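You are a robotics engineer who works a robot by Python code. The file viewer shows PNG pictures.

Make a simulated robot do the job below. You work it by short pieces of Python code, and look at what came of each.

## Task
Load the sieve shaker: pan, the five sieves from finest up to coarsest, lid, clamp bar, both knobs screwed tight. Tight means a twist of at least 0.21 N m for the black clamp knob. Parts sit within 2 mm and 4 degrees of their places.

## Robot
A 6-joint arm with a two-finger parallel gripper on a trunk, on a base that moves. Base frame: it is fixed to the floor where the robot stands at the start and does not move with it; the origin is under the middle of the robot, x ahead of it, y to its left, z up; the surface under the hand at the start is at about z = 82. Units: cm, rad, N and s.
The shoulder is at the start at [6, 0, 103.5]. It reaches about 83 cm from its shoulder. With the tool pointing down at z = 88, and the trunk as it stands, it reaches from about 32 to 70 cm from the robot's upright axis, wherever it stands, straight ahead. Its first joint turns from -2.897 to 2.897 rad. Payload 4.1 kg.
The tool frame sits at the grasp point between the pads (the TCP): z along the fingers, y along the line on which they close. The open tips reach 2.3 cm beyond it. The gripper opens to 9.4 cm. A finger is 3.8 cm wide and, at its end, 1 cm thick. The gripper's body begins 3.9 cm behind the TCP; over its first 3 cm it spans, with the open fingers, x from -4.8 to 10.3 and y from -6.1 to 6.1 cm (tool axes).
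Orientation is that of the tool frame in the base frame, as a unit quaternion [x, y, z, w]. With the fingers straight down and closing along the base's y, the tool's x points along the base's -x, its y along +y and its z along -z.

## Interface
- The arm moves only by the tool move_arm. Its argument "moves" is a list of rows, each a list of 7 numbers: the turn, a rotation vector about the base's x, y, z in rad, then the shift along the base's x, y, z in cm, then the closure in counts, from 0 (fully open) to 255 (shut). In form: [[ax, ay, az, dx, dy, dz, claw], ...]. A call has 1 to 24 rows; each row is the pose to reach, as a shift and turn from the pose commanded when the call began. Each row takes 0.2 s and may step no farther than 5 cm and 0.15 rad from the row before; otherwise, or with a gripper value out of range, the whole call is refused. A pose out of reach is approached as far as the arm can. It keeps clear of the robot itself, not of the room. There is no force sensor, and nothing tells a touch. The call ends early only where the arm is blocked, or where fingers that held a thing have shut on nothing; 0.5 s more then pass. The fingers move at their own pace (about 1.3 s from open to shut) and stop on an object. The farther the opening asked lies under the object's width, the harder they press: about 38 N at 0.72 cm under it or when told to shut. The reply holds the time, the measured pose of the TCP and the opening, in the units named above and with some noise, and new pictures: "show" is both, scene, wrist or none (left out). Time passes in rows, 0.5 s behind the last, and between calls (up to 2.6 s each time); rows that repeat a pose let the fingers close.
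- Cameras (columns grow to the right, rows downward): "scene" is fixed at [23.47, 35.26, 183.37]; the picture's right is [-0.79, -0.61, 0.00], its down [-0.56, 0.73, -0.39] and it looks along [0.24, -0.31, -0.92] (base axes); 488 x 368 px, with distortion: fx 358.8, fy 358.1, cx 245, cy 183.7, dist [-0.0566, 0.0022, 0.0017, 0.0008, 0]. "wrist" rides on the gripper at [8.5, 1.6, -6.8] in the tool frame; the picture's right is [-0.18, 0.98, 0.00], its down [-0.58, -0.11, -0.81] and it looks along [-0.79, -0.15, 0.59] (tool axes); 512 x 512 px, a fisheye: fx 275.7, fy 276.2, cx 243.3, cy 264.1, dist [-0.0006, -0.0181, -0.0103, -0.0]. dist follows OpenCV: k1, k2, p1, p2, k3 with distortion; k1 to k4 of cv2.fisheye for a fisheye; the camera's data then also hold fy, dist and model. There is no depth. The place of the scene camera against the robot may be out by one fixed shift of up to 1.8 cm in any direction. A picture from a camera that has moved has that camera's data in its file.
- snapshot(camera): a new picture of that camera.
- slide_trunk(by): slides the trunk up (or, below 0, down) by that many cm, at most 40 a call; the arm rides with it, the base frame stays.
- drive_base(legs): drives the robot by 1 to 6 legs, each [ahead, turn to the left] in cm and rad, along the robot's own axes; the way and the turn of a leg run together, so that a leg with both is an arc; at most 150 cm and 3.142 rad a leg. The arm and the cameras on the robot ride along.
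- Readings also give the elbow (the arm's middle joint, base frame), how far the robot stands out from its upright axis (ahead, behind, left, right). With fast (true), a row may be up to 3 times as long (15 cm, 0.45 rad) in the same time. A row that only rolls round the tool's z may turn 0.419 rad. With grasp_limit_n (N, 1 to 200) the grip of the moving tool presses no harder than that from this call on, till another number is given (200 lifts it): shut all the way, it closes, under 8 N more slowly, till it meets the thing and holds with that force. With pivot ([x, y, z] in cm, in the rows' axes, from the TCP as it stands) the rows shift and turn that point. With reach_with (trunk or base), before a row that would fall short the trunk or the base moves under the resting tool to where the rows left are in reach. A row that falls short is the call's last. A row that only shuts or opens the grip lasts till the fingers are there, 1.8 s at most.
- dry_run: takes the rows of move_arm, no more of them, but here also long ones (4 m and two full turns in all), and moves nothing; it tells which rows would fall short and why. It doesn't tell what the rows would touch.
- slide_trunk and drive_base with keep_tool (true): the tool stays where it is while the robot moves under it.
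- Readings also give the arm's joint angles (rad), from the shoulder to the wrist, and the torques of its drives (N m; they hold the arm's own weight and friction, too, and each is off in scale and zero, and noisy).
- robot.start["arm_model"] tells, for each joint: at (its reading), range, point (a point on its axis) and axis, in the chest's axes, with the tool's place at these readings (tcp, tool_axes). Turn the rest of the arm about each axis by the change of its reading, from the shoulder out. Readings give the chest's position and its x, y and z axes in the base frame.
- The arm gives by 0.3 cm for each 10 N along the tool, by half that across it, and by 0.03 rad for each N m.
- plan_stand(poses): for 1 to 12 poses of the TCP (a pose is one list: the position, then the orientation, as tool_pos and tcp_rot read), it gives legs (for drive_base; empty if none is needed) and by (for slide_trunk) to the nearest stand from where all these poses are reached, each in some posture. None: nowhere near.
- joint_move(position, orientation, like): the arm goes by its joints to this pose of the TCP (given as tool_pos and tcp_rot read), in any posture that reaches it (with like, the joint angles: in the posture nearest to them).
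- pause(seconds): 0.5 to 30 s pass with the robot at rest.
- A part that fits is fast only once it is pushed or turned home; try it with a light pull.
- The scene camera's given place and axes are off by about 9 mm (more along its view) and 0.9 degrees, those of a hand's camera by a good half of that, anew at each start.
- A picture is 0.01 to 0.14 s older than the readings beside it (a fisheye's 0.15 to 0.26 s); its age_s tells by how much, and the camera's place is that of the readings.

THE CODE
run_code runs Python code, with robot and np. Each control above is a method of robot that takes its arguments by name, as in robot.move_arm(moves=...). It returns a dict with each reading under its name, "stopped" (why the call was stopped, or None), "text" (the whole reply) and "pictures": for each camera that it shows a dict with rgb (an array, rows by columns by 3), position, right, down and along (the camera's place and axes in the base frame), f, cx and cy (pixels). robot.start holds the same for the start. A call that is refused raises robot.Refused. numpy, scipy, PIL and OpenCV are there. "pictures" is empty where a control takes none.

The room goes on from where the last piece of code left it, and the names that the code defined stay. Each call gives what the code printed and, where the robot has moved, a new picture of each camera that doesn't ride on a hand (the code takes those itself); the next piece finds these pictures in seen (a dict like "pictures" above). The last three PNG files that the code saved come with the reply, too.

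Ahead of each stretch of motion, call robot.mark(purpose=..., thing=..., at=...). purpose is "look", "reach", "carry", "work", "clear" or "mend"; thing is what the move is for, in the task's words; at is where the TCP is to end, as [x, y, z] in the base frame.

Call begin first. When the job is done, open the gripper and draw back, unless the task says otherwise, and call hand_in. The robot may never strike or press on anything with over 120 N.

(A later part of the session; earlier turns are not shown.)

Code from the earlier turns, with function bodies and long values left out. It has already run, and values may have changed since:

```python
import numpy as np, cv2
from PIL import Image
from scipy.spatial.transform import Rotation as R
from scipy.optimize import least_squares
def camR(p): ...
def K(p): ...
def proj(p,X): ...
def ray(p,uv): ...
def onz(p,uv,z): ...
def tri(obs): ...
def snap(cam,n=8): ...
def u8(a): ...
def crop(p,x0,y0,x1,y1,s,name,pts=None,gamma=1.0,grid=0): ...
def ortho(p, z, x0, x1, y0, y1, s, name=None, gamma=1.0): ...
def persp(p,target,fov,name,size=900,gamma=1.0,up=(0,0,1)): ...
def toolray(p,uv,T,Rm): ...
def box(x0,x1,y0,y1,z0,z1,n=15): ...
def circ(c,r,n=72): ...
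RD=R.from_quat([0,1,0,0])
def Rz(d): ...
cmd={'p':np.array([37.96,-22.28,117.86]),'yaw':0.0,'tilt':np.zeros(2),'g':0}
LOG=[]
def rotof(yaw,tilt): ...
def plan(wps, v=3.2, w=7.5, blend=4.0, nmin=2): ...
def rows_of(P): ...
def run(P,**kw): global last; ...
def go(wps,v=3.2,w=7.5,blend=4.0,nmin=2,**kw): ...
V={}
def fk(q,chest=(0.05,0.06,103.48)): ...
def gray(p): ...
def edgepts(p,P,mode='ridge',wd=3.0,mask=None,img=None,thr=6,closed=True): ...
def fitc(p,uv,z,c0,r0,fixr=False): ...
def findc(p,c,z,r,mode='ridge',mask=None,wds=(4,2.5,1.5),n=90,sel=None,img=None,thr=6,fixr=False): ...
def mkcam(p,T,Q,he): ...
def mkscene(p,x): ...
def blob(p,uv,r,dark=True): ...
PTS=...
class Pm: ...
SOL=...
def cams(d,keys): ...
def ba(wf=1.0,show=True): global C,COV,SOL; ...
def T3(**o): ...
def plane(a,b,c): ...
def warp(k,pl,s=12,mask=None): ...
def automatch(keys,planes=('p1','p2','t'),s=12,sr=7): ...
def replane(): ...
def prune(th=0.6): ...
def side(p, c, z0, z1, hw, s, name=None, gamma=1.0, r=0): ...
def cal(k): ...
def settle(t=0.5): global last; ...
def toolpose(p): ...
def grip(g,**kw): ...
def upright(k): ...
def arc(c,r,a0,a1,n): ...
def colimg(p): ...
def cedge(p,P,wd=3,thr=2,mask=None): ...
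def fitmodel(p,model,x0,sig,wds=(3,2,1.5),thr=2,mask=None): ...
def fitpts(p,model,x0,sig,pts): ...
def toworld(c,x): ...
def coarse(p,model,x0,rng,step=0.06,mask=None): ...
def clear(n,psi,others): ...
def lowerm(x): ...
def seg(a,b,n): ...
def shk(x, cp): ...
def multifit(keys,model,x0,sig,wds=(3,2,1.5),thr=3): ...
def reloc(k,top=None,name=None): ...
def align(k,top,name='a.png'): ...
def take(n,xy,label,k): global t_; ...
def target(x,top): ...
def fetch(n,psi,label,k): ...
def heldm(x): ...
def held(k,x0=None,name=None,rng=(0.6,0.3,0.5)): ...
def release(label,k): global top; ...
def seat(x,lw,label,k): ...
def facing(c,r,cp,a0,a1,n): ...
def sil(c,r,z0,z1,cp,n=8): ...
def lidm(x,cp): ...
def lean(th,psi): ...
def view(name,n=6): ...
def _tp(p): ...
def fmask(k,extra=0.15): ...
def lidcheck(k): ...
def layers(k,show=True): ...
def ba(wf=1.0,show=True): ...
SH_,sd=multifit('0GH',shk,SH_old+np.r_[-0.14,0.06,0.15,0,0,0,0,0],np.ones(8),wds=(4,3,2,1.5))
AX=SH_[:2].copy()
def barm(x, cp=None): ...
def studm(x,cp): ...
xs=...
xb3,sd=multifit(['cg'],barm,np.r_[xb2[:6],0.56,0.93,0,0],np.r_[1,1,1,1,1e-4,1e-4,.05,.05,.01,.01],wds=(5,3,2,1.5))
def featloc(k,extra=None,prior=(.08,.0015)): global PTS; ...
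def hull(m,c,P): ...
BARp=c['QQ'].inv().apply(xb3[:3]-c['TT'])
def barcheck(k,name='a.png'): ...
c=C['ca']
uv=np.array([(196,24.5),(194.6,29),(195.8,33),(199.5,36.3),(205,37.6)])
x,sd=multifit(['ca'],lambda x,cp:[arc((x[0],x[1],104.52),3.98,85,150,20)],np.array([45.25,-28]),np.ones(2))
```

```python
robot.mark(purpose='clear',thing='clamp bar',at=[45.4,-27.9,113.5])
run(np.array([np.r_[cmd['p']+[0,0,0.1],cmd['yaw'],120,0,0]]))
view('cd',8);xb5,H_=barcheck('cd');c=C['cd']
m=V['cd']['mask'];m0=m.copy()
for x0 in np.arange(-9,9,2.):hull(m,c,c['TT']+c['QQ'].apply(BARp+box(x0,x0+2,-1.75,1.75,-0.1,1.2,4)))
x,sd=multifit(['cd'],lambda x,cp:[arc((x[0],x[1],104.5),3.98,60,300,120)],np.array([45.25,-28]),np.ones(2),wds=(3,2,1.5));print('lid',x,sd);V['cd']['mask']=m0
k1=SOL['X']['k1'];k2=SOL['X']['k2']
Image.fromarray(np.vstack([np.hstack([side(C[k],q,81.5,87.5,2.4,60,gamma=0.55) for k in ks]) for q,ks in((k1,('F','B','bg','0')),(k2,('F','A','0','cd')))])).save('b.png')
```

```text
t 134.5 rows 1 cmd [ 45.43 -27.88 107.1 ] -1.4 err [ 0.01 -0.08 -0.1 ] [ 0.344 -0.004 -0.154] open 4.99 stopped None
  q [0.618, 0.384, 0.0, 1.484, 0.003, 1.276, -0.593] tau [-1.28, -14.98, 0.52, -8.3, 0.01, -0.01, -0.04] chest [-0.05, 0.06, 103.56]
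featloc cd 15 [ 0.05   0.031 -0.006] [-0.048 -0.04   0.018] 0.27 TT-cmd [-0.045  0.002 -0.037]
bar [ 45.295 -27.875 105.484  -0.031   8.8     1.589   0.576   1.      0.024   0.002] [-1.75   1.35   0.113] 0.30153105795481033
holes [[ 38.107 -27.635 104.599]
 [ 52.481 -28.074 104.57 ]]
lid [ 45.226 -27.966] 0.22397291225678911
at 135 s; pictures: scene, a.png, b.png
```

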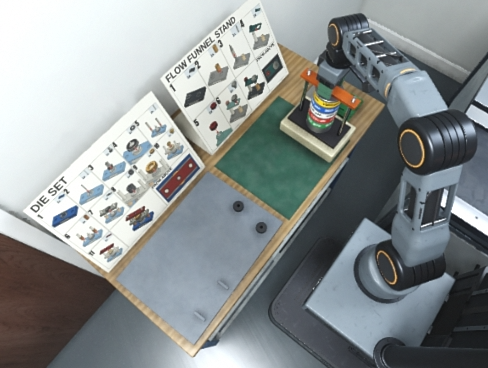

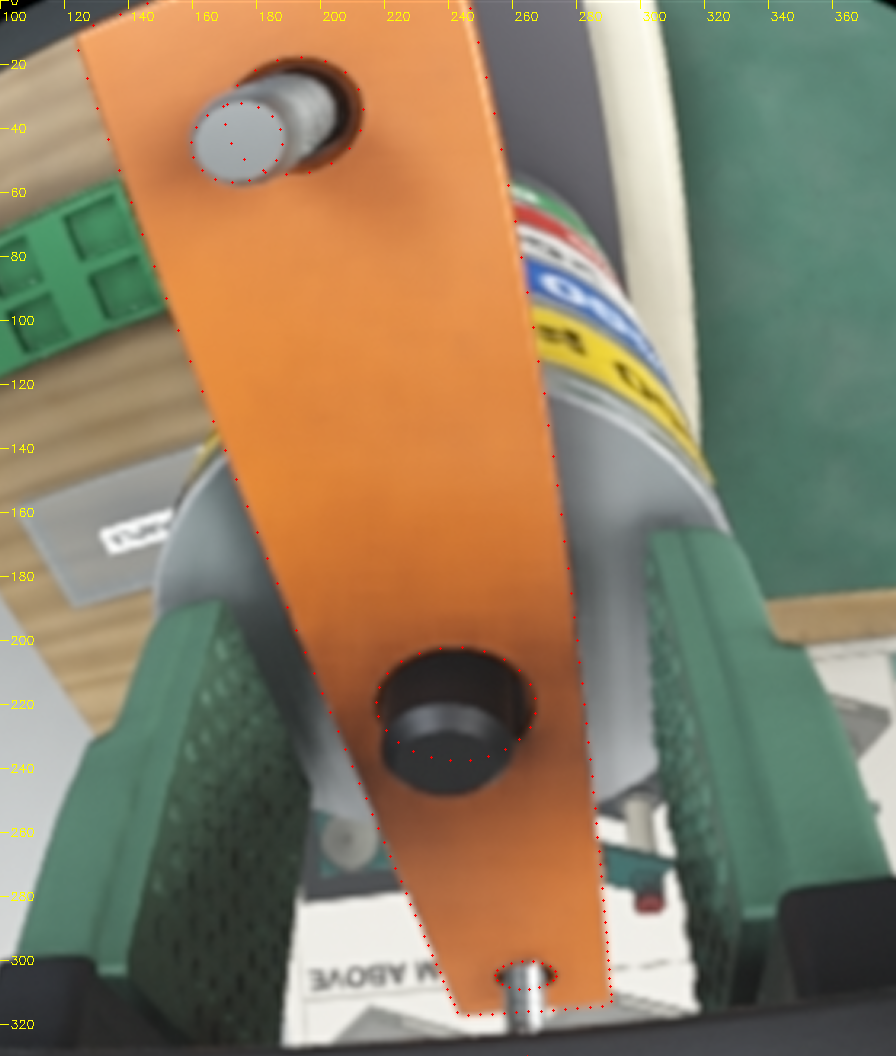

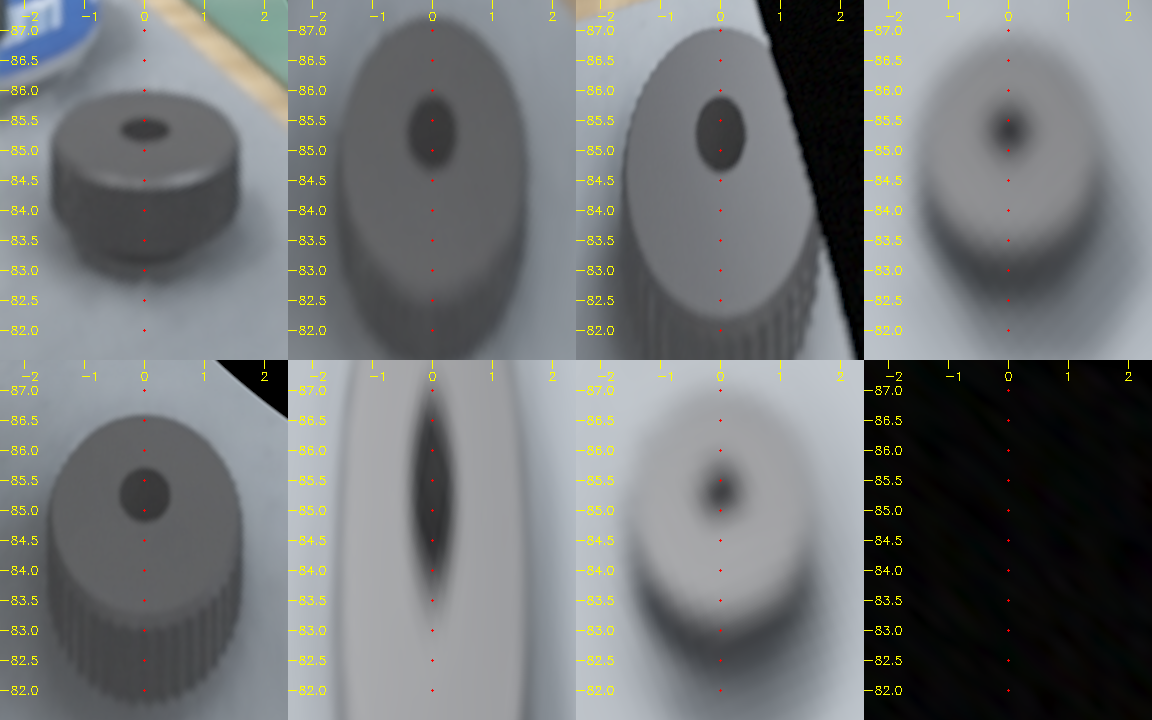

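```python
def knobm(x,cp):
    # top centre, r, r hole, tilt x, tilt y
    Rt=R.from_rotvec([x[5],x[6],0]);c=x[:3];o=np.zeros(3);q=Rt.inv().apply(cp-c)
    return [Rt.apply(P)+c for P in[arc(o,x[4],0,345,24),facing(o,x[3]-0.05,q,105,255,24),facing(o-[0,0,1.15],x[3],q,-70,70,24)]+sil(o,x[3],-1.0,-0.2,q,5)]
p=cmd['p']
robot.mark(purpose='reach',thing='first clamp knob',at=[float(k2[0]),float(k2[1]),86.3])
P=plan([[p[0],p[1],113.5,cmd['yaw'],120],[43.5,-14,112,15,110],[k2[0],k2[1],96,65,110],[k2[0],k2[1],89,65,110]],3.8,8,[2.5,7,4]);print(len(P))
dr=robot.dry_run(moves=rows_of(P))['text'];assert dr.startswith('every row'),dr
run(P);settle();view('nh',8);c=cal('nh');fmask('nh')
xk,sd=multifit(['nh'],knobm,np.r_[k2[:2],85.3,1.6,0.41,0,0],np.r_[1,1,.03,.03,.03,1e-4,1e-4],wds=(5,3,2,1.5),thr=1.5);print(xk,sd,c['TT'])
crop(c,100,70,400,330,3.5,'a.png',grid=20,pts=np.vstack([proj(c,P) for P in knobm(xk,c['position'])]),gamma=0.7)
```

```text
17
t 138.3 rows 17 cmd [39.496  9.534 89.   ] 65.0 err [-0.056 -0.004  0.04 ] [ 0.158 -0.035  0.092] open 5.29 stopped None
  q [-0.278, 0.297, 0.0, 2.239, 0.007, 0.604, -0.864] tau [-1.03, -11.51, 0.24, -5.79, 0.08, -0.13, -0.01] chest [-0.04, 0.07, 103.56]
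t 138.8 err [-0.046  0.006  0.08 ] fk [0.012 0.143 0.019] open 5.29 tau [-1.08, -11.83, 0.45, -5.69, -0.05, -0.06, -0.04]
[39.537  9.612 85.288  1.583  0.427 -0.     0.   ] 0.30163997747420507 [39.439  9.63  89.129]
at 139 s; pictures: scene, a.png
```

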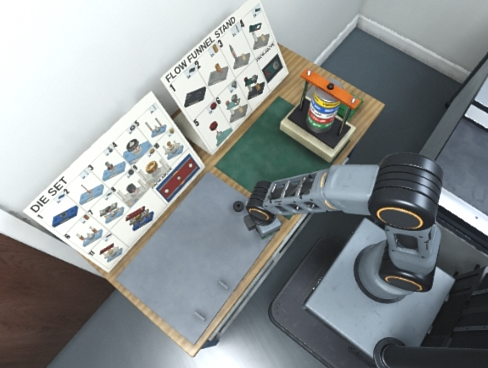

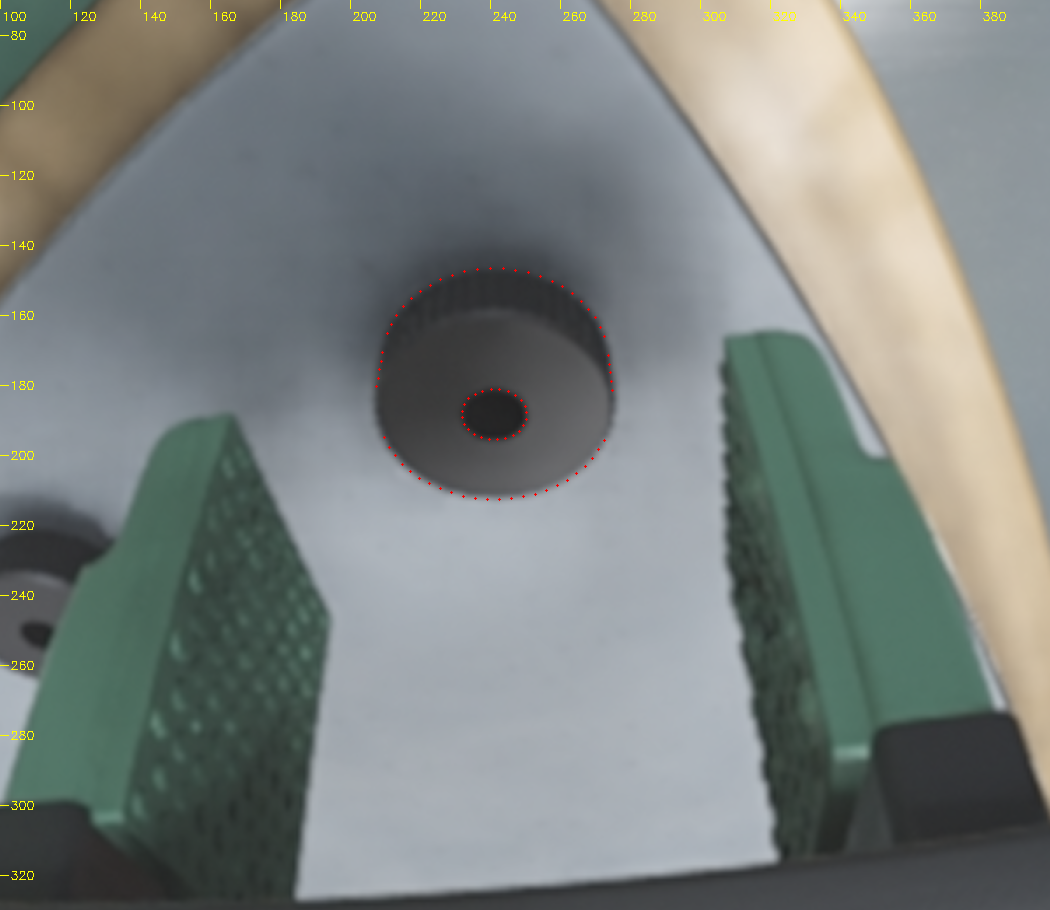

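```python
def knobheld(k,x0,name='a.png'):
    u=upright(k);m=fmask(k,0.05);mod=lambda x:knobm(x,u['position'])
    x=coarse(u,mod,np.r_[x0,1.59,0.42,0,0],(0.4,0.25,0.4),0.04,m)
    x,e,sd=fitmodel(u,mod,x,np.r_[1,1,1,.003,.01,.02,.02],wds=(3,2,1.5),thr=1.2,mask=m);print('knob in hand',x,round(sd,2),'world',toworld(C[k],x[:3]))
    if name:crop(u,150,110,330,290,5,name,grid=20,pts=np.vstack([proj(u,P) for P in mod(x)]),gamma=0.65)
    return x
go([[39.53,9.56,86.35,65,125]],v=1.2)
grip(255,grasp_limit_n=20)
view('ng',8);c=cal('ng');xk=knobheld('ng',[0,0,-1.05]);print(c['TT'])
```

```text
t 140.5 rows 5 cmd [39.53  9.56 86.35] 65.0 err [-0.07 -0.02 -0.12] [ 0.158 -0.035  0.092] open 4.68 stopped None
  q [-0.276, 0.374, 0.0, 2.243, 0.007, 0.525, -0.866] tau [-0.81, -12.01, -0.03, -5.32, 0.0, 0.0, -0.02] chest [-0.05, 0.07, 103.56]
t 141.7 rows 1 cmd [39.53  9.56 86.35] 65.0 err [-0.03 -0.08 -0.04] [ 0.22  -0.132  0.092] open 2.95 stopped None
  q [-0.276, 0.372, 0.0, 2.243, 0.005, 0.527, -0.864] tau [-1.41, -12.1, 0.36, -4.94, 0.01, -0.08, 0.03] chest [-0.05, 0.07, 103.56]
knob in hand [ 0.106 -0.043 -1.207  1.59   0.44  -0.002  0.015] 0.16 world [39.518  9.659 85.155]
[39.433  9.577 86.361]
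at 142 s; pictures: scene, a.png
```

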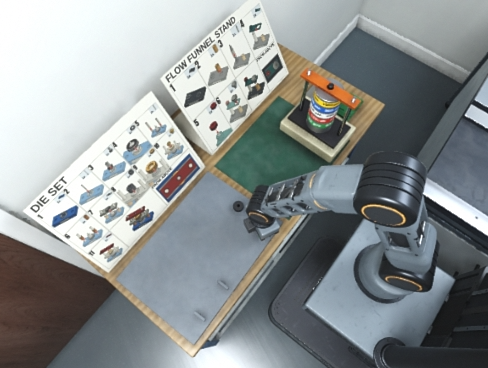

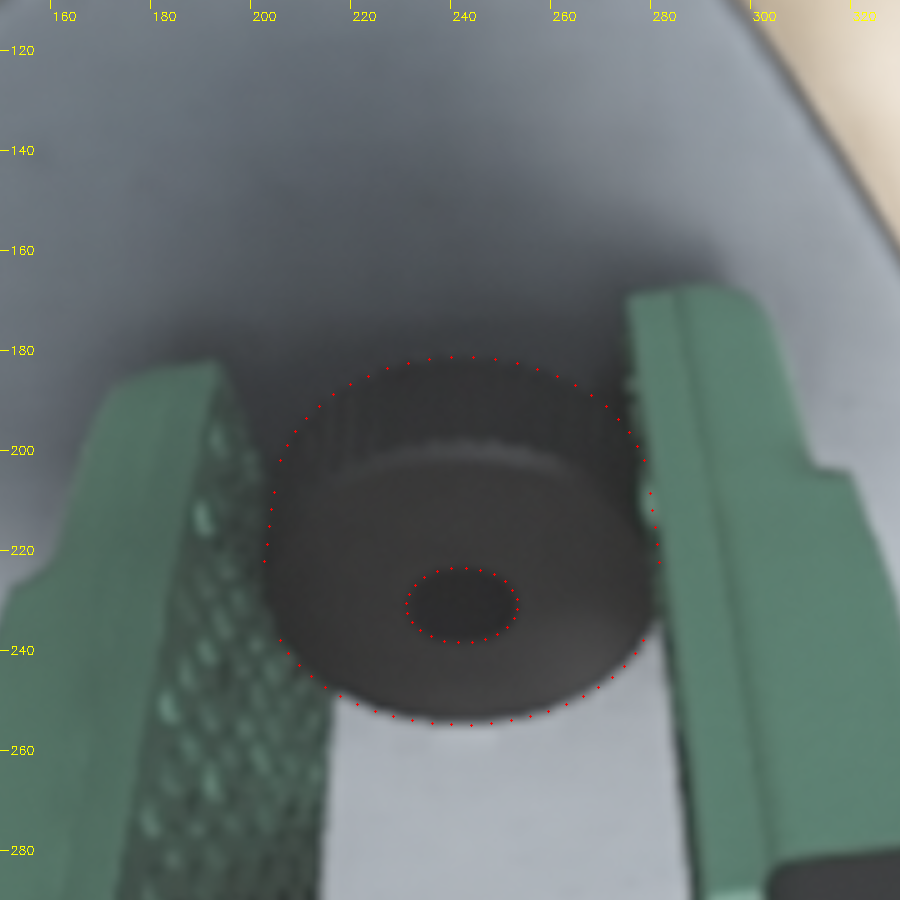

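```python
SN=np.array([38.08,-27.72]);SF=np.array([52.43,-28.11])
robot.mark(purpose='carry',thing='first clamp knob',at=[float(SN[0]),float(SN[1]),109.5])
P=plan([[39.53,9.56,96,65],[38.5,-13,114,108],[SN[0],SN[1],115,122],[SN[0],SN[1],112.4,122]],3.8,7.5,[4,7,2.5]);print(len(P))
dr=robot.dry_run(moves=rows_of(P))['text'];assert dr.startswith('every row'),dr
run(P);settle();view('na',10);c=cal('na');print(last['text']);xk=knobheld('na',[0,0,-1.1],'b.png')
crop(c,0,0,512,400,2.2,'a.png',grid=20,pts=np.vstack([proj(c,P) for P in studm(xs,c['position'])[:3]]),gamma=0.8)
```

```text
17
t 145.5 rows 17 cmd [ 38.08 -27.72 112.4 ] 122.0 err [ 0.03 -0.06  0.23] [ 0.045 -0.156  0.258] open 2.92 stopped None
  q [0.712, 0.162, 0.0, 1.618, 0.0, 1.358, -2.845] tau [-1.68, -12.51, 0.28, -8.07, 0.06, -0.16, 0.0] chest [-0.05, 0.06, 103.56]
t 146.0 err [ 0.05 -0.03  0.26] fk [0.052 0.084 0.23 ] open 2.92 tau [-1.36, -11.96, 0.33, -8.27, -0.01, -0.09, -0.06]
t: 146.0
tool_pos: [38.13, -27.75, 112.66]
tcp_rot: [0.875, -0.483, 0.001, 0.0]
opening: 2.92
joint angles: [0.712, 0.162, 0.0, 1.616, 0.0, 1.36, -2.845]
joint torques: [-1.36, -11.96, 0.33, -8.27, -0.01, -0.09, -0.06]
elbow: [12.69, -5.69, 133.8]
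trunk travel left (down, up): [-46.5, 12.5]
robot x, y, heading: [0.49, 0.02, -0.006]
stands out: [43.6, 25.5, 27.3, 38.8]
chest position: [-0.05, 0.06, 103.56]
chest axes: [[1.0, 0.0, 0.0], [0.0, 1.0, 0.0], [0.0, 0.0, 1.0]]
knob in hand [ 0.092 -0.043 -1.2    1.59   0.426  0.004 -0.001] 0.15 world [ 38.075 -27.553 111.449]
at 146 s; pictures: scene, b.png, a.png
```

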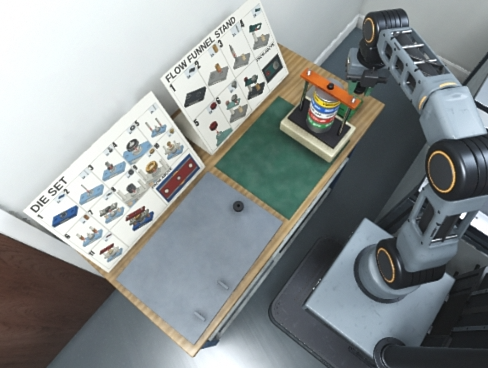

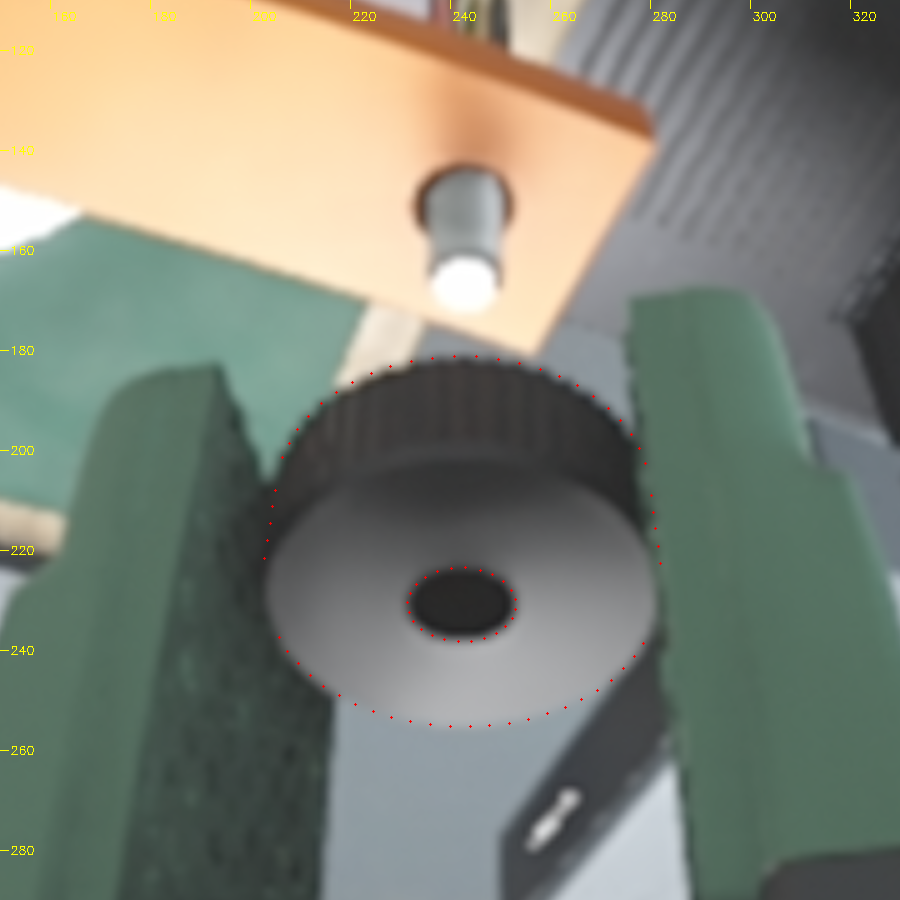

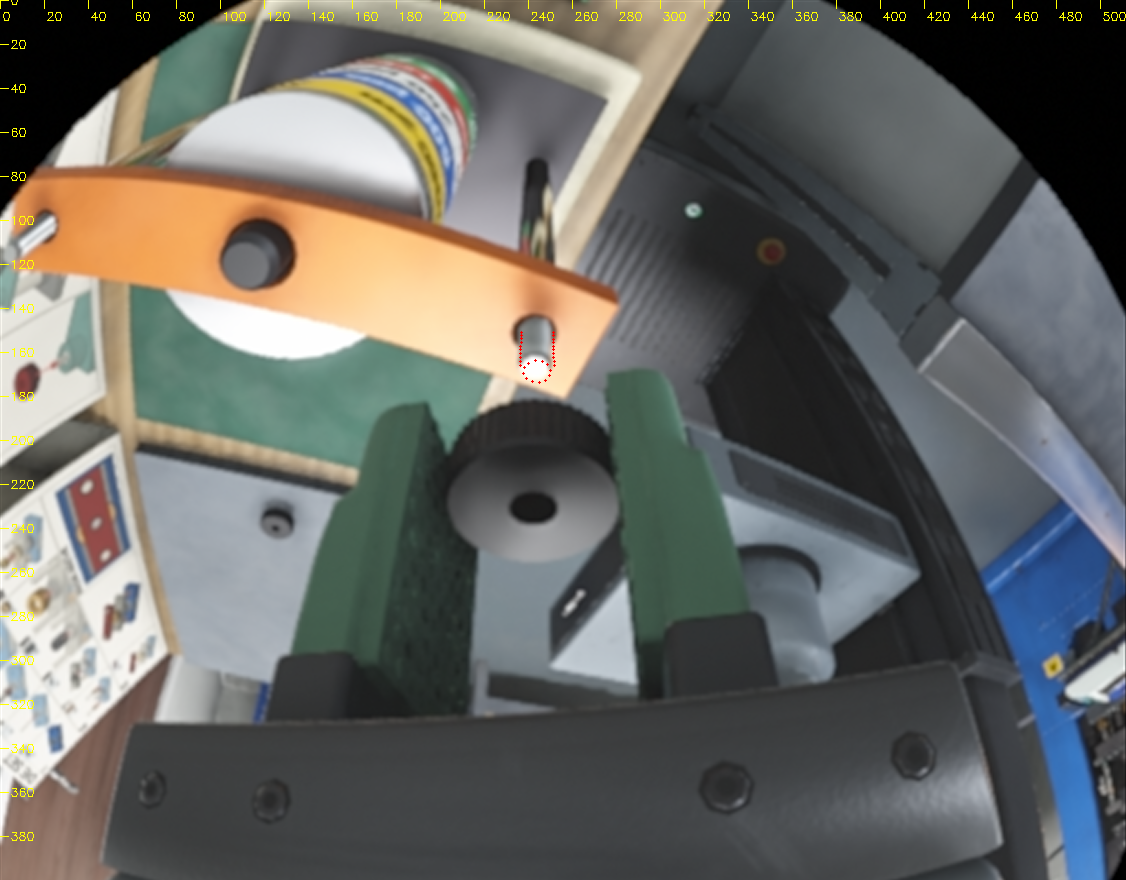

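```python
def stud1(x,cp):return sil(x[:2],0.39,105.8,107.0,cp,10)+[arc((x[0],x[1],x[2]),0.32,0,330,12)]+sil(x[:2],0.575,89,96,cp,10)
x,sd=multifit(['na'],stud1,np.r_[SN,107.29],np.array([1,1,.05]),wds=(2,1.5,1.2));print(x,sd,c['TT'])
x,sd=multifit(['na'],barm,np.r_[45.29,-27.9,105.46,-0.028,8.8,1.589,0.58,1.0,0,0],np.r_[1,1,1,1,1e-4,1e-4,.01,.01,.001,.001],wds=(2,1.5,1.2));print('bar',x,sd)
x,sd=multifit(['na'],lambda x,cp:[arc((x[0],x[1],104.5),3.98,40,135,40),arc((x[0],x[1],104.5),3.98,230,310,40)],np.array([45.25,-28]),np.ones(2),wds=(2,1.5));print('lid',x,sd)
```

```text
[ 38.176 -27.792 107.278] 0.2936679029822079 [ 38.086 -27.651 112.65 ]
bar [ 45.377 -27.885 105.483  -0.028   8.8     1.589   0.579   0.999  -0.017  -0.001] 0.19097765350267265
lid [ 45.335 -28.037] 0.16755073274310042
at 146 s; pictures: none, as the robot has not moved
```

```python
go([[38.19,-27.85,111.0,122],[38.19,-27.85,109.75,122]],v=0.6,blend=0.4)
view('nb',6);c=cal('nb');xk=knobheld('nb',[0.08,0,-1.2]);print(c['TT'])
```

```text
t 147.7 rows 7 cmd [ 38.19 -27.85 109.75] 122.0 err [-0.07  0.14 -0.02] [-0.056 -0.1    0.203] open 2.92 stopped None
  q [0.712, 0.18, 0.0, 1.681, 0.0, 1.279, -2.843] tau [-1.14, -11.7, 0.23, -7.71, 0.06, -0.29, -0.08] chest [-0.07, 0.06, 103.56]
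knob in hand [ 0.101 -0.046 -1.212  1.59   0.427  0.004 -0.   ] 0.18 world [ 38.116 -27.65  108.584]
[ 38.13  -27.759 109.796]
at 148 s; pictures: scene, a.png
```

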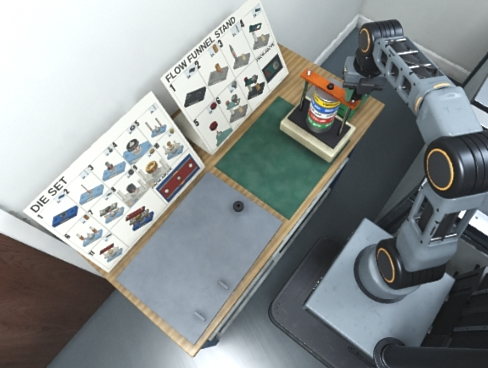

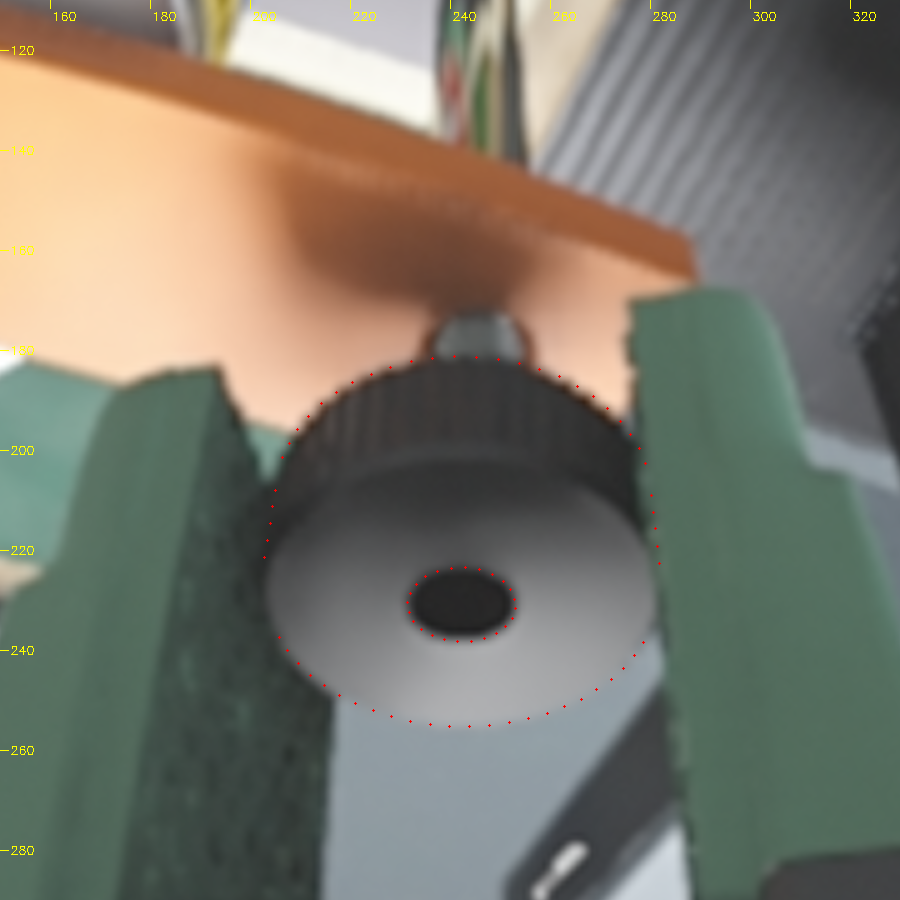

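```python
go([[38.18,-27.84,109.1,122]],v=0.4)
view('nc',6);c=cal('nc');xk=knobheld('nc',[0.08,0,-1.2]);print(c['TT'])
```

```text
t 148.8 rows 4 cmd [ 38.18 -27.84 109.1 ] 122.0 err [-0.1  -0.11 -0.12] [-0.056 -0.1    0.203] open 2.92 stopped None
  q [0.716, 0.187, 0.0, 1.693, 0.002, 1.258, -2.847] tau [-1.27, -11.71, 0.59, -8.3, -0.08, -0.22, 0.0] chest [-0.05, 0.06, 103.56]
knob in hand [ 0.066 -0.04  -1.18   1.59   0.425  0.002 -0.001] 0.17 world [ 38.112 -27.827 107.844]
[ 38.11  -27.903 109.025]
at 149 s; pictures: scene, a.png
```

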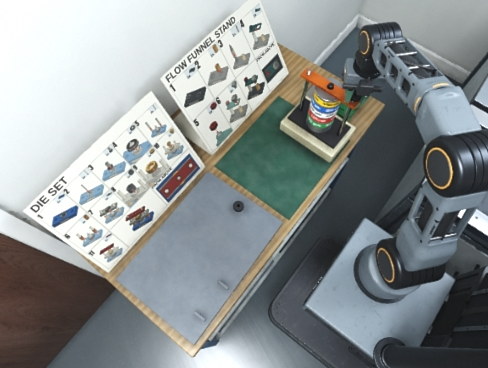

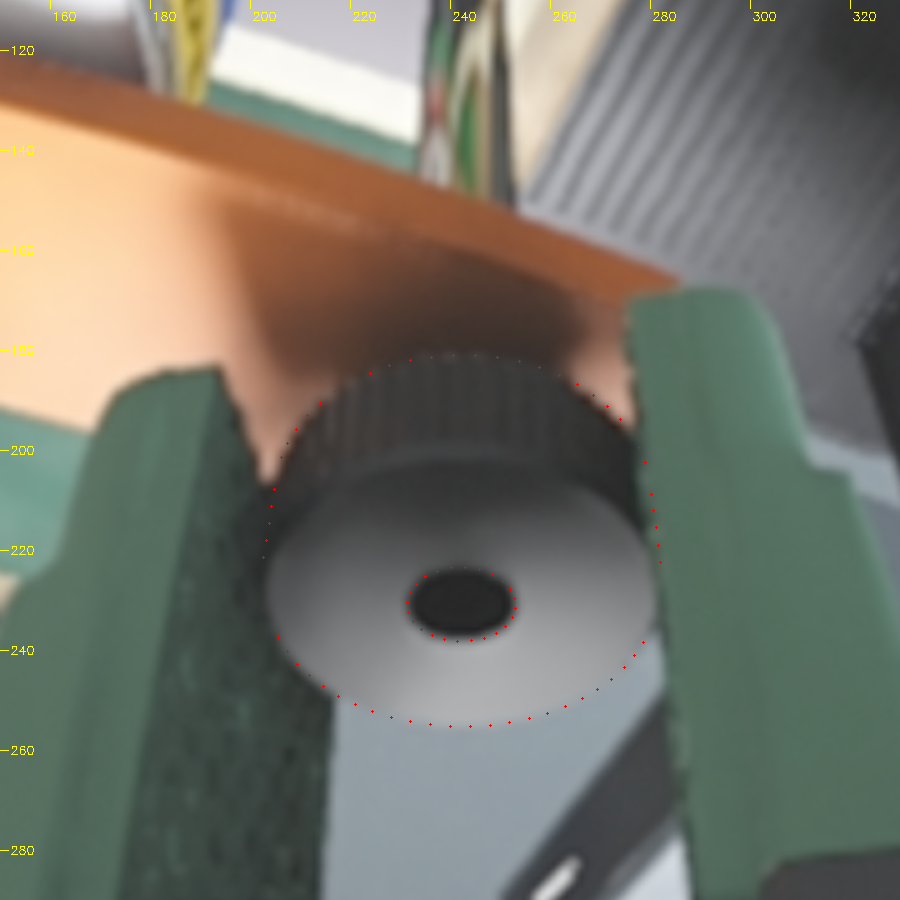

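```python
go([[38.19,-27.83,108.55,122]],v=0.35)
view('nd',6);c=cal('nd');xk=knobheld('nd',[0.08,0,-1.2]);print(c['TT'])
```

```text
t 150.2 rows 4 cmd [ 38.19 -27.83 108.55] 122.0 err [-0.05  0.09  0.2 ] [-0.211 -0.145  0.203] open 2.92 stopped None
  q [0.712, 0.187, 0.0, 1.703, -0.002, 1.248, -2.845] tau [-0.86, -9.74, 0.28, -6.45, -0.01, -0.53, -0.12] chest [-0.09, 0.09, 103.57]
knob in hand [ 0.006 -0.029 -1.147  1.59   0.426 -0.001 -0.005] 0.15 world [ 38.116 -27.698 107.604]
[ 38.093 -27.713 108.751]
at 150 s; pictures: scene, a.png
```

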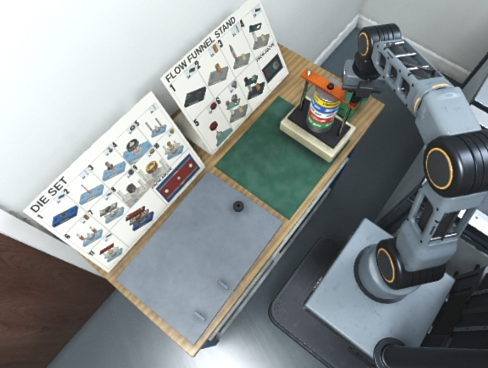

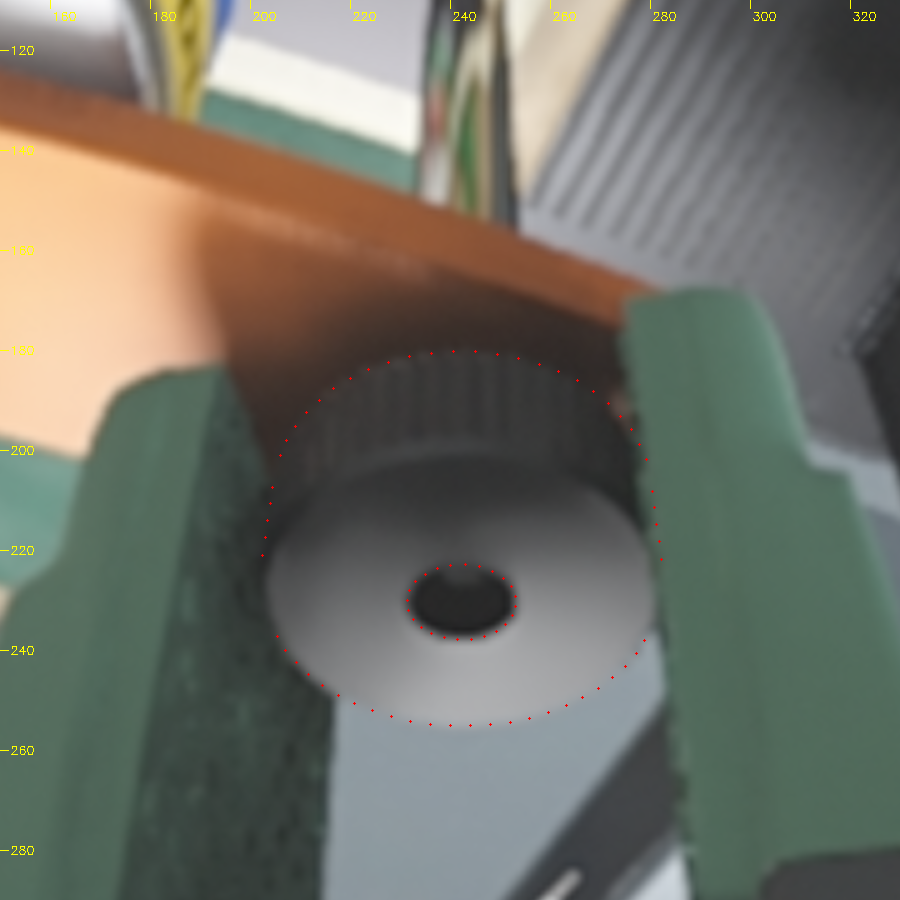

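```python
def turn(deg,shift=(0,0,0),w=14,**kw):
    n=3
    while True:
        sp=np.minimum(1,np.minimum((np.arange(n)+1)/2,(n-np.arange(n))/2.5))
        if sp.sum()*w>=abs(deg):break
        n+=1
    ys=cmd['yaw']+np.cumsum(sp)/sp.sum()*deg
    return run(np.array([np.r_[cmd['p']+shift,y,cmd['g'],cmd['tilt']] for y in ys]),**kw)
def rows_of(P):
    r0=rotof(cmd['yaw'],cmd['tilt']);out=[]
    for q in P:
        if np.abs(q[5:7]).max()<1e-9 and np.abs(cmd['tilt']).max()<1e-9:rv=[0,0,np.radians(q[3]-cmd['yaw'])]
        else:rv=(rotof(q[3],q[5:7])*r0.inv()).as_rotvec()
        out.append([*map(float,rv),*map(float,q[:3]-cmd['p']),int(round(q[4]))])
    return out
robot.mark(purpose='work',thing='first clamp knob',at=[38.15,-27.77,108.5])
turn(-130,(-0.02,0.04,0))
view('ne',6);c=cal('ne');xk=knobheld('ne',[0.03,0,-1.17]);print(c['TT'])
```

```text
t 152.8 rows 11 cmd [ 38.17 -27.79 108.55] -8.0 err [-0.04  0.07  0.2 ] [-0.229  0.016 -0.147] open 2.92 stopped None
  q [0.71, 0.187, 0.0, 1.703, -0.003, 1.25, -0.569] tau [-1.24, -11.48, 0.4, -7.26, 0.06, -0.14, 0.01] chest [-0.06, 0.06, 103.56]
knob in hand [ 0.065 -0.035 -1.177  1.59   0.436 -0.003  0.023] 0.14 world [ 38.207 -27.752 107.57 ]
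[ 38.147 -27.705 108.746]
at 153 s; pictures: scene, a.png
```

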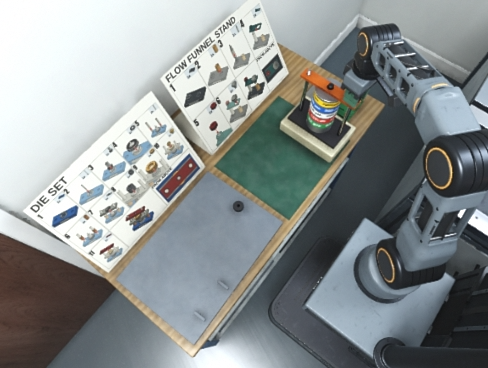

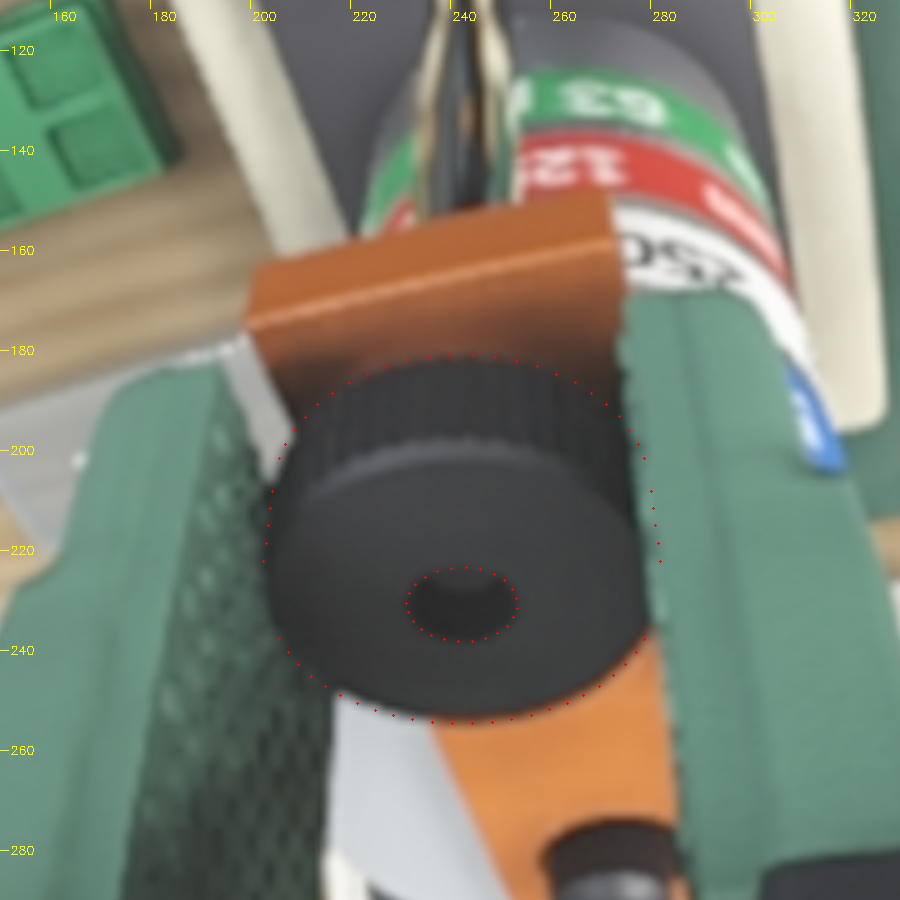

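```python
r=turn(-105,(0,0,-0.05))
view('nf',6);c=cal('nf');xk=knobheld('nf',[0.03,0,-1.17]);print(c['TT'])
if r['joint torques'][6]<0.12:
    r=turn(-92,(0,0,-0.03))
    view('ni',6);c=cal('ni');xk=knobheld('ni',[0.03,0,-1.17]);print(c['TT'])
def bore(ks,name='b.png'):
    o=[]
    for k in ks:
        p=dict(V[k]);g=p['rgb'];lo=np.percentile(g[222:240,230:255],2);p['rgb']=(g-lo)*9+15
        o.append(crop(p,212,176,272,246,5,name))
    o+=[0*o[0]]*(-len(o)%4);Image.fromarray(np.vstack([np.hstack(o[i:i+4]) for i in range(0,len(o),4)])).save(name)
bore([k for k in('nd','ne','nf','ni') if k in V])
```

```text
t 154.9 rows 9 cmd [ 38.17 -27.79 108.5 ] -113.0 err [-0.14 -0.13  0.2 ] [-0.159  0.032 -0.001] open 2.91 stopped None
  q [0.712, 0.188, 0.0, 1.703, -0.005, 1.25, 1.264] tau [-2.02, -10.26, -0.02, -6.73, 0.5, -0.16, 0.04] chest [-0.09, 0.06, 103.56]
knob in hand [ 0.055 -0.031 -1.18   1.59   0.433 -0.002  0.001] 0.22 world [ 37.94  -27.837 107.559]
[ 37.992 -27.794 108.739]
t 156.8 rows 8 cmd [ 38.17 -27.79 108.47] -205.0 err [-0.14 -0.11  0.21] [ 0.112 -0.025 -0.07 ] open 2.91 stopped None
  q [0.714, 0.19, 0.0, 1.702, 0.0, 1.251, 2.868] tau [-2.02, -10.26, 0.23, -7.67, 0.36, -0.45, 0.02] chest [-0.09, 0.06, 103.56]
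knob in hand [ 0.016 -0.022 -1.145  1.59   0.429  0.005 -0.007] 0.19 world [ 38.058 -27.806 107.534]
[ 38.064 -27.834 108.679]
at 157 s; pictures: scene, a.png, b.png
```

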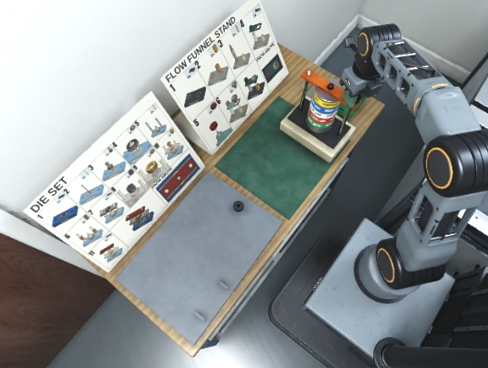

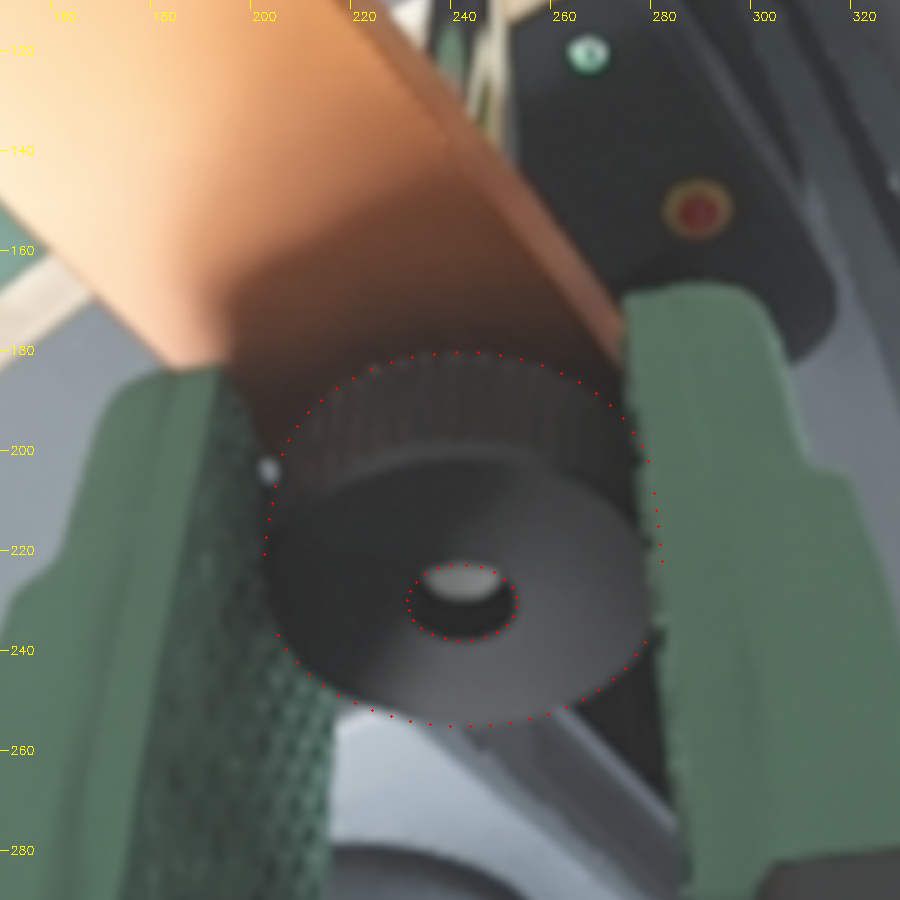

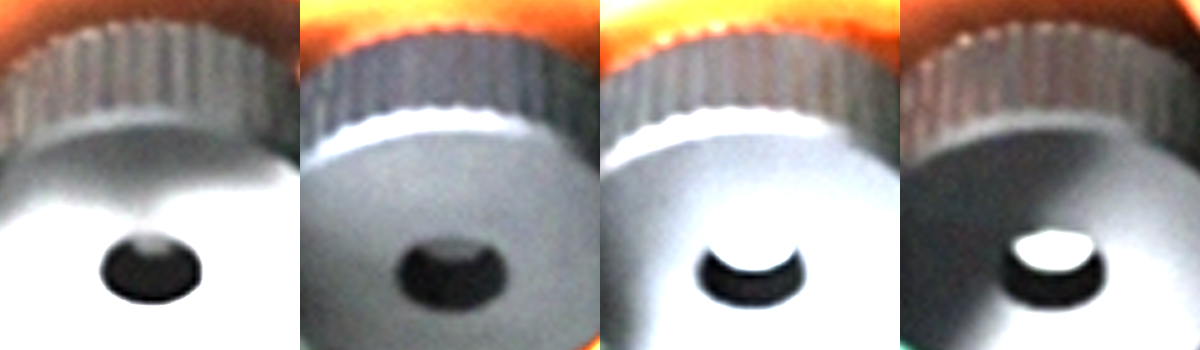

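```python
def ramp(deg,w):
    n=3
    while True:
        sp=np.minimum(1,np.minimum((np.arange(n)+1)/2,(n-np.arange(n))/2.5))
        if sp.sum()*w>=abs(deg):return np.cumsum(sp)/sp.sum()*deg
        n+=1
def regrip(deg,shift=(0,0,0),g=132,**kw):
    p=cmd['p'];y0=cmd['yaw'];q=p+shift
    P=[np.r_[p,y0,g,0,0],np.r_[q,y0+5,g,0,0]]+[np.r_[q,y0+5+y,g,0,0] for y in ramp(deg-5,22)]+[np.r_[q,y0+deg,255,0,0]]
    return run(np.array(P),**kw)
regrip(327,(-0.03,0.01,0.05))
view('nj',6);c=cal('nj');xk=knobheld('nj',[0.03,0,-1.0]);print(c['TT'])
```

```text
t 162.7 rows 19 cmd [ 38.14 -27.78 108.52] 122.0 err [ 0.09 -0.04  0.1 ] [0.056 0.1   0.358] open 3.04 stopped None
  q [0.714, 0.188, 0.0, 1.705, 0.0, 1.25, -2.847] tau [-1.01, -11.9, 0.21, -8.1, 0.09, -0.07, -0.1] chest [-0.06, 0.06, 103.56]
knob in hand [ 0.064 -0.03  -1.12   1.59   0.431  0.005 -0.008] 0.28 world [ 38.097 -27.7   107.488]
[ 38.107 -27.772 108.608]
at 163 s; pictures: scene, a.png
```

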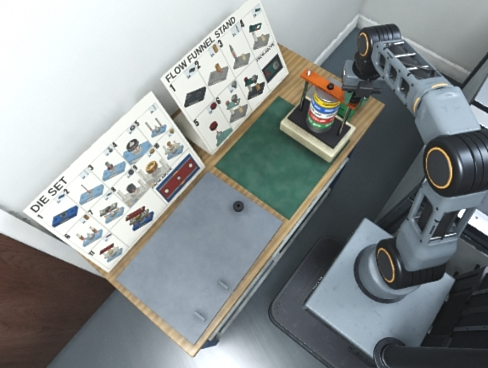

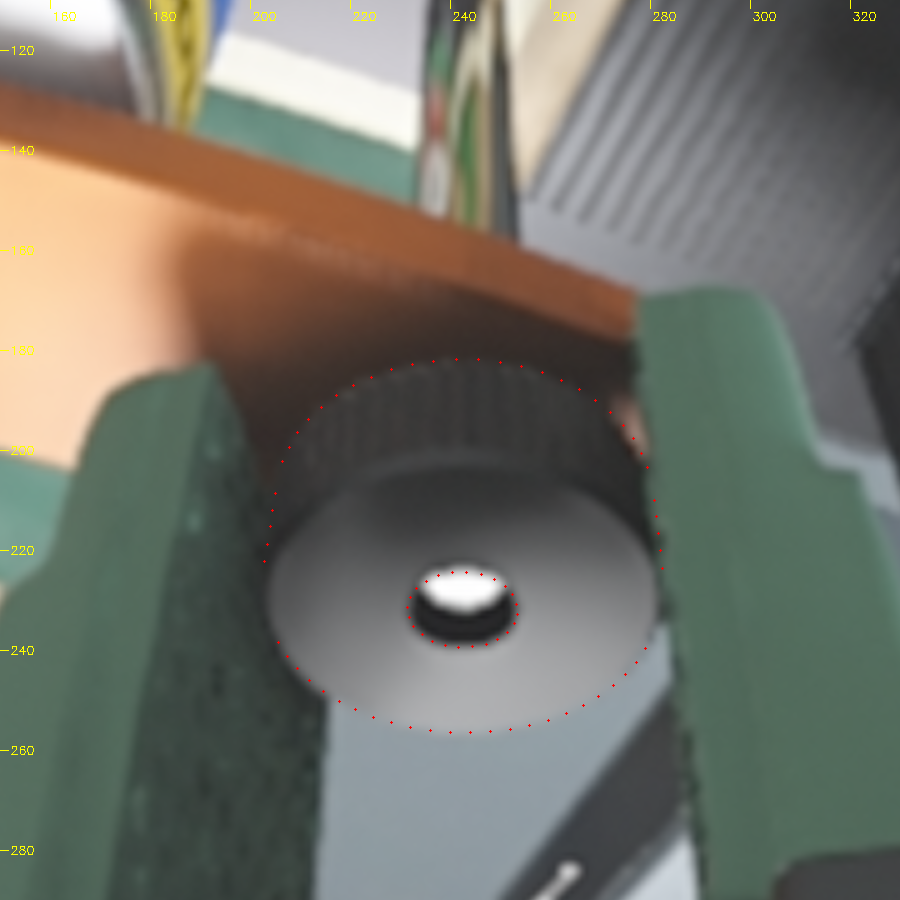

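```python
base7=np.array([l[1]['joint torques'][6] for l in LOG[:-6]]);print('free wrist torque',base7.mean(),base7.std())
ks=['nj']
for i in range(3):
    r=turn(-109,(0,0,-0.04),grasp_limit_n=13);k='nk%d'%i;ks.append(k)
    view(k,6);c=cal(k);xk=knobheld(k,[0.03,0,-1.1]);print(c['TT'])
    if r['joint torques'][6]>0.14 or r['stopped']:break
bore(ks)
```

```text
free wrist torque -0.04746031746031747 0.038502453187901166
t 165.1 rows 10 cmd [ 38.14 -27.78 108.48] 13.0 err [ 0.1  -0.04  0.1 ] [-0.101 -0.127 -0.143] open 3.06 stopped None
  q [0.714, 0.185, 0.0, 1.71, 0.002, 1.243, -0.941] tau [0.12, -11.1, 0.3, -5.97, -0.23, 0.6, 0.05] chest [-0.01, 0.05, 103.56]
knob in hand [ 0.138 -0.043 -1.173  1.59   0.439 -0.001  0.014] 0.18 world [ 38.283 -27.745 107.448]
[ 38.135 -27.733 108.62 ]
t 167.4 rows 10 cmd [ 38.14 -27.78 108.44] -96.0 err [0.04 0.05 0.02] [-0.162  0.008  0.085] open 3.06 stopped None
  q [0.71, 0.188, 0.0, 1.707, -0.005, 1.244, 0.967] tau [-2.0, -11.31, 0.31, -6.84, 0.45, -0.15, 0.04] chest [-0.09, 0.05, 103.56]
knob in hand [ 0.124 -0.043 -1.157  1.59   0.434  0.01   0.001] 0.23 world [ 38.028 -27.861 107.378]
[ 38.085 -27.737 108.535]
t 169.8 rows 10 cmd [ 38.14 -27.78 108.4 ] -205.0 err [0.02 0.07 0.02] [-0.025 -0.112 -0.294] open 3.03 stopped None
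  q [0.714, 0.188, 0.0, 1.71, 0.002, 1.243, 2.869] tau [-1.32, -10.65, 0.29, -6.8, 0.05, -0.01, 0.05] chest [-0.06, 0.06, 103.56]
knob in hand [ 0.063 -0.028 -1.1    1.59   0.431  0.002 -0.005] 0.31 world [ 38.06  -27.645 107.352]
[ 38.103 -27.698 108.452]
at 170 s; pictures: scene, a.png, b.png
```

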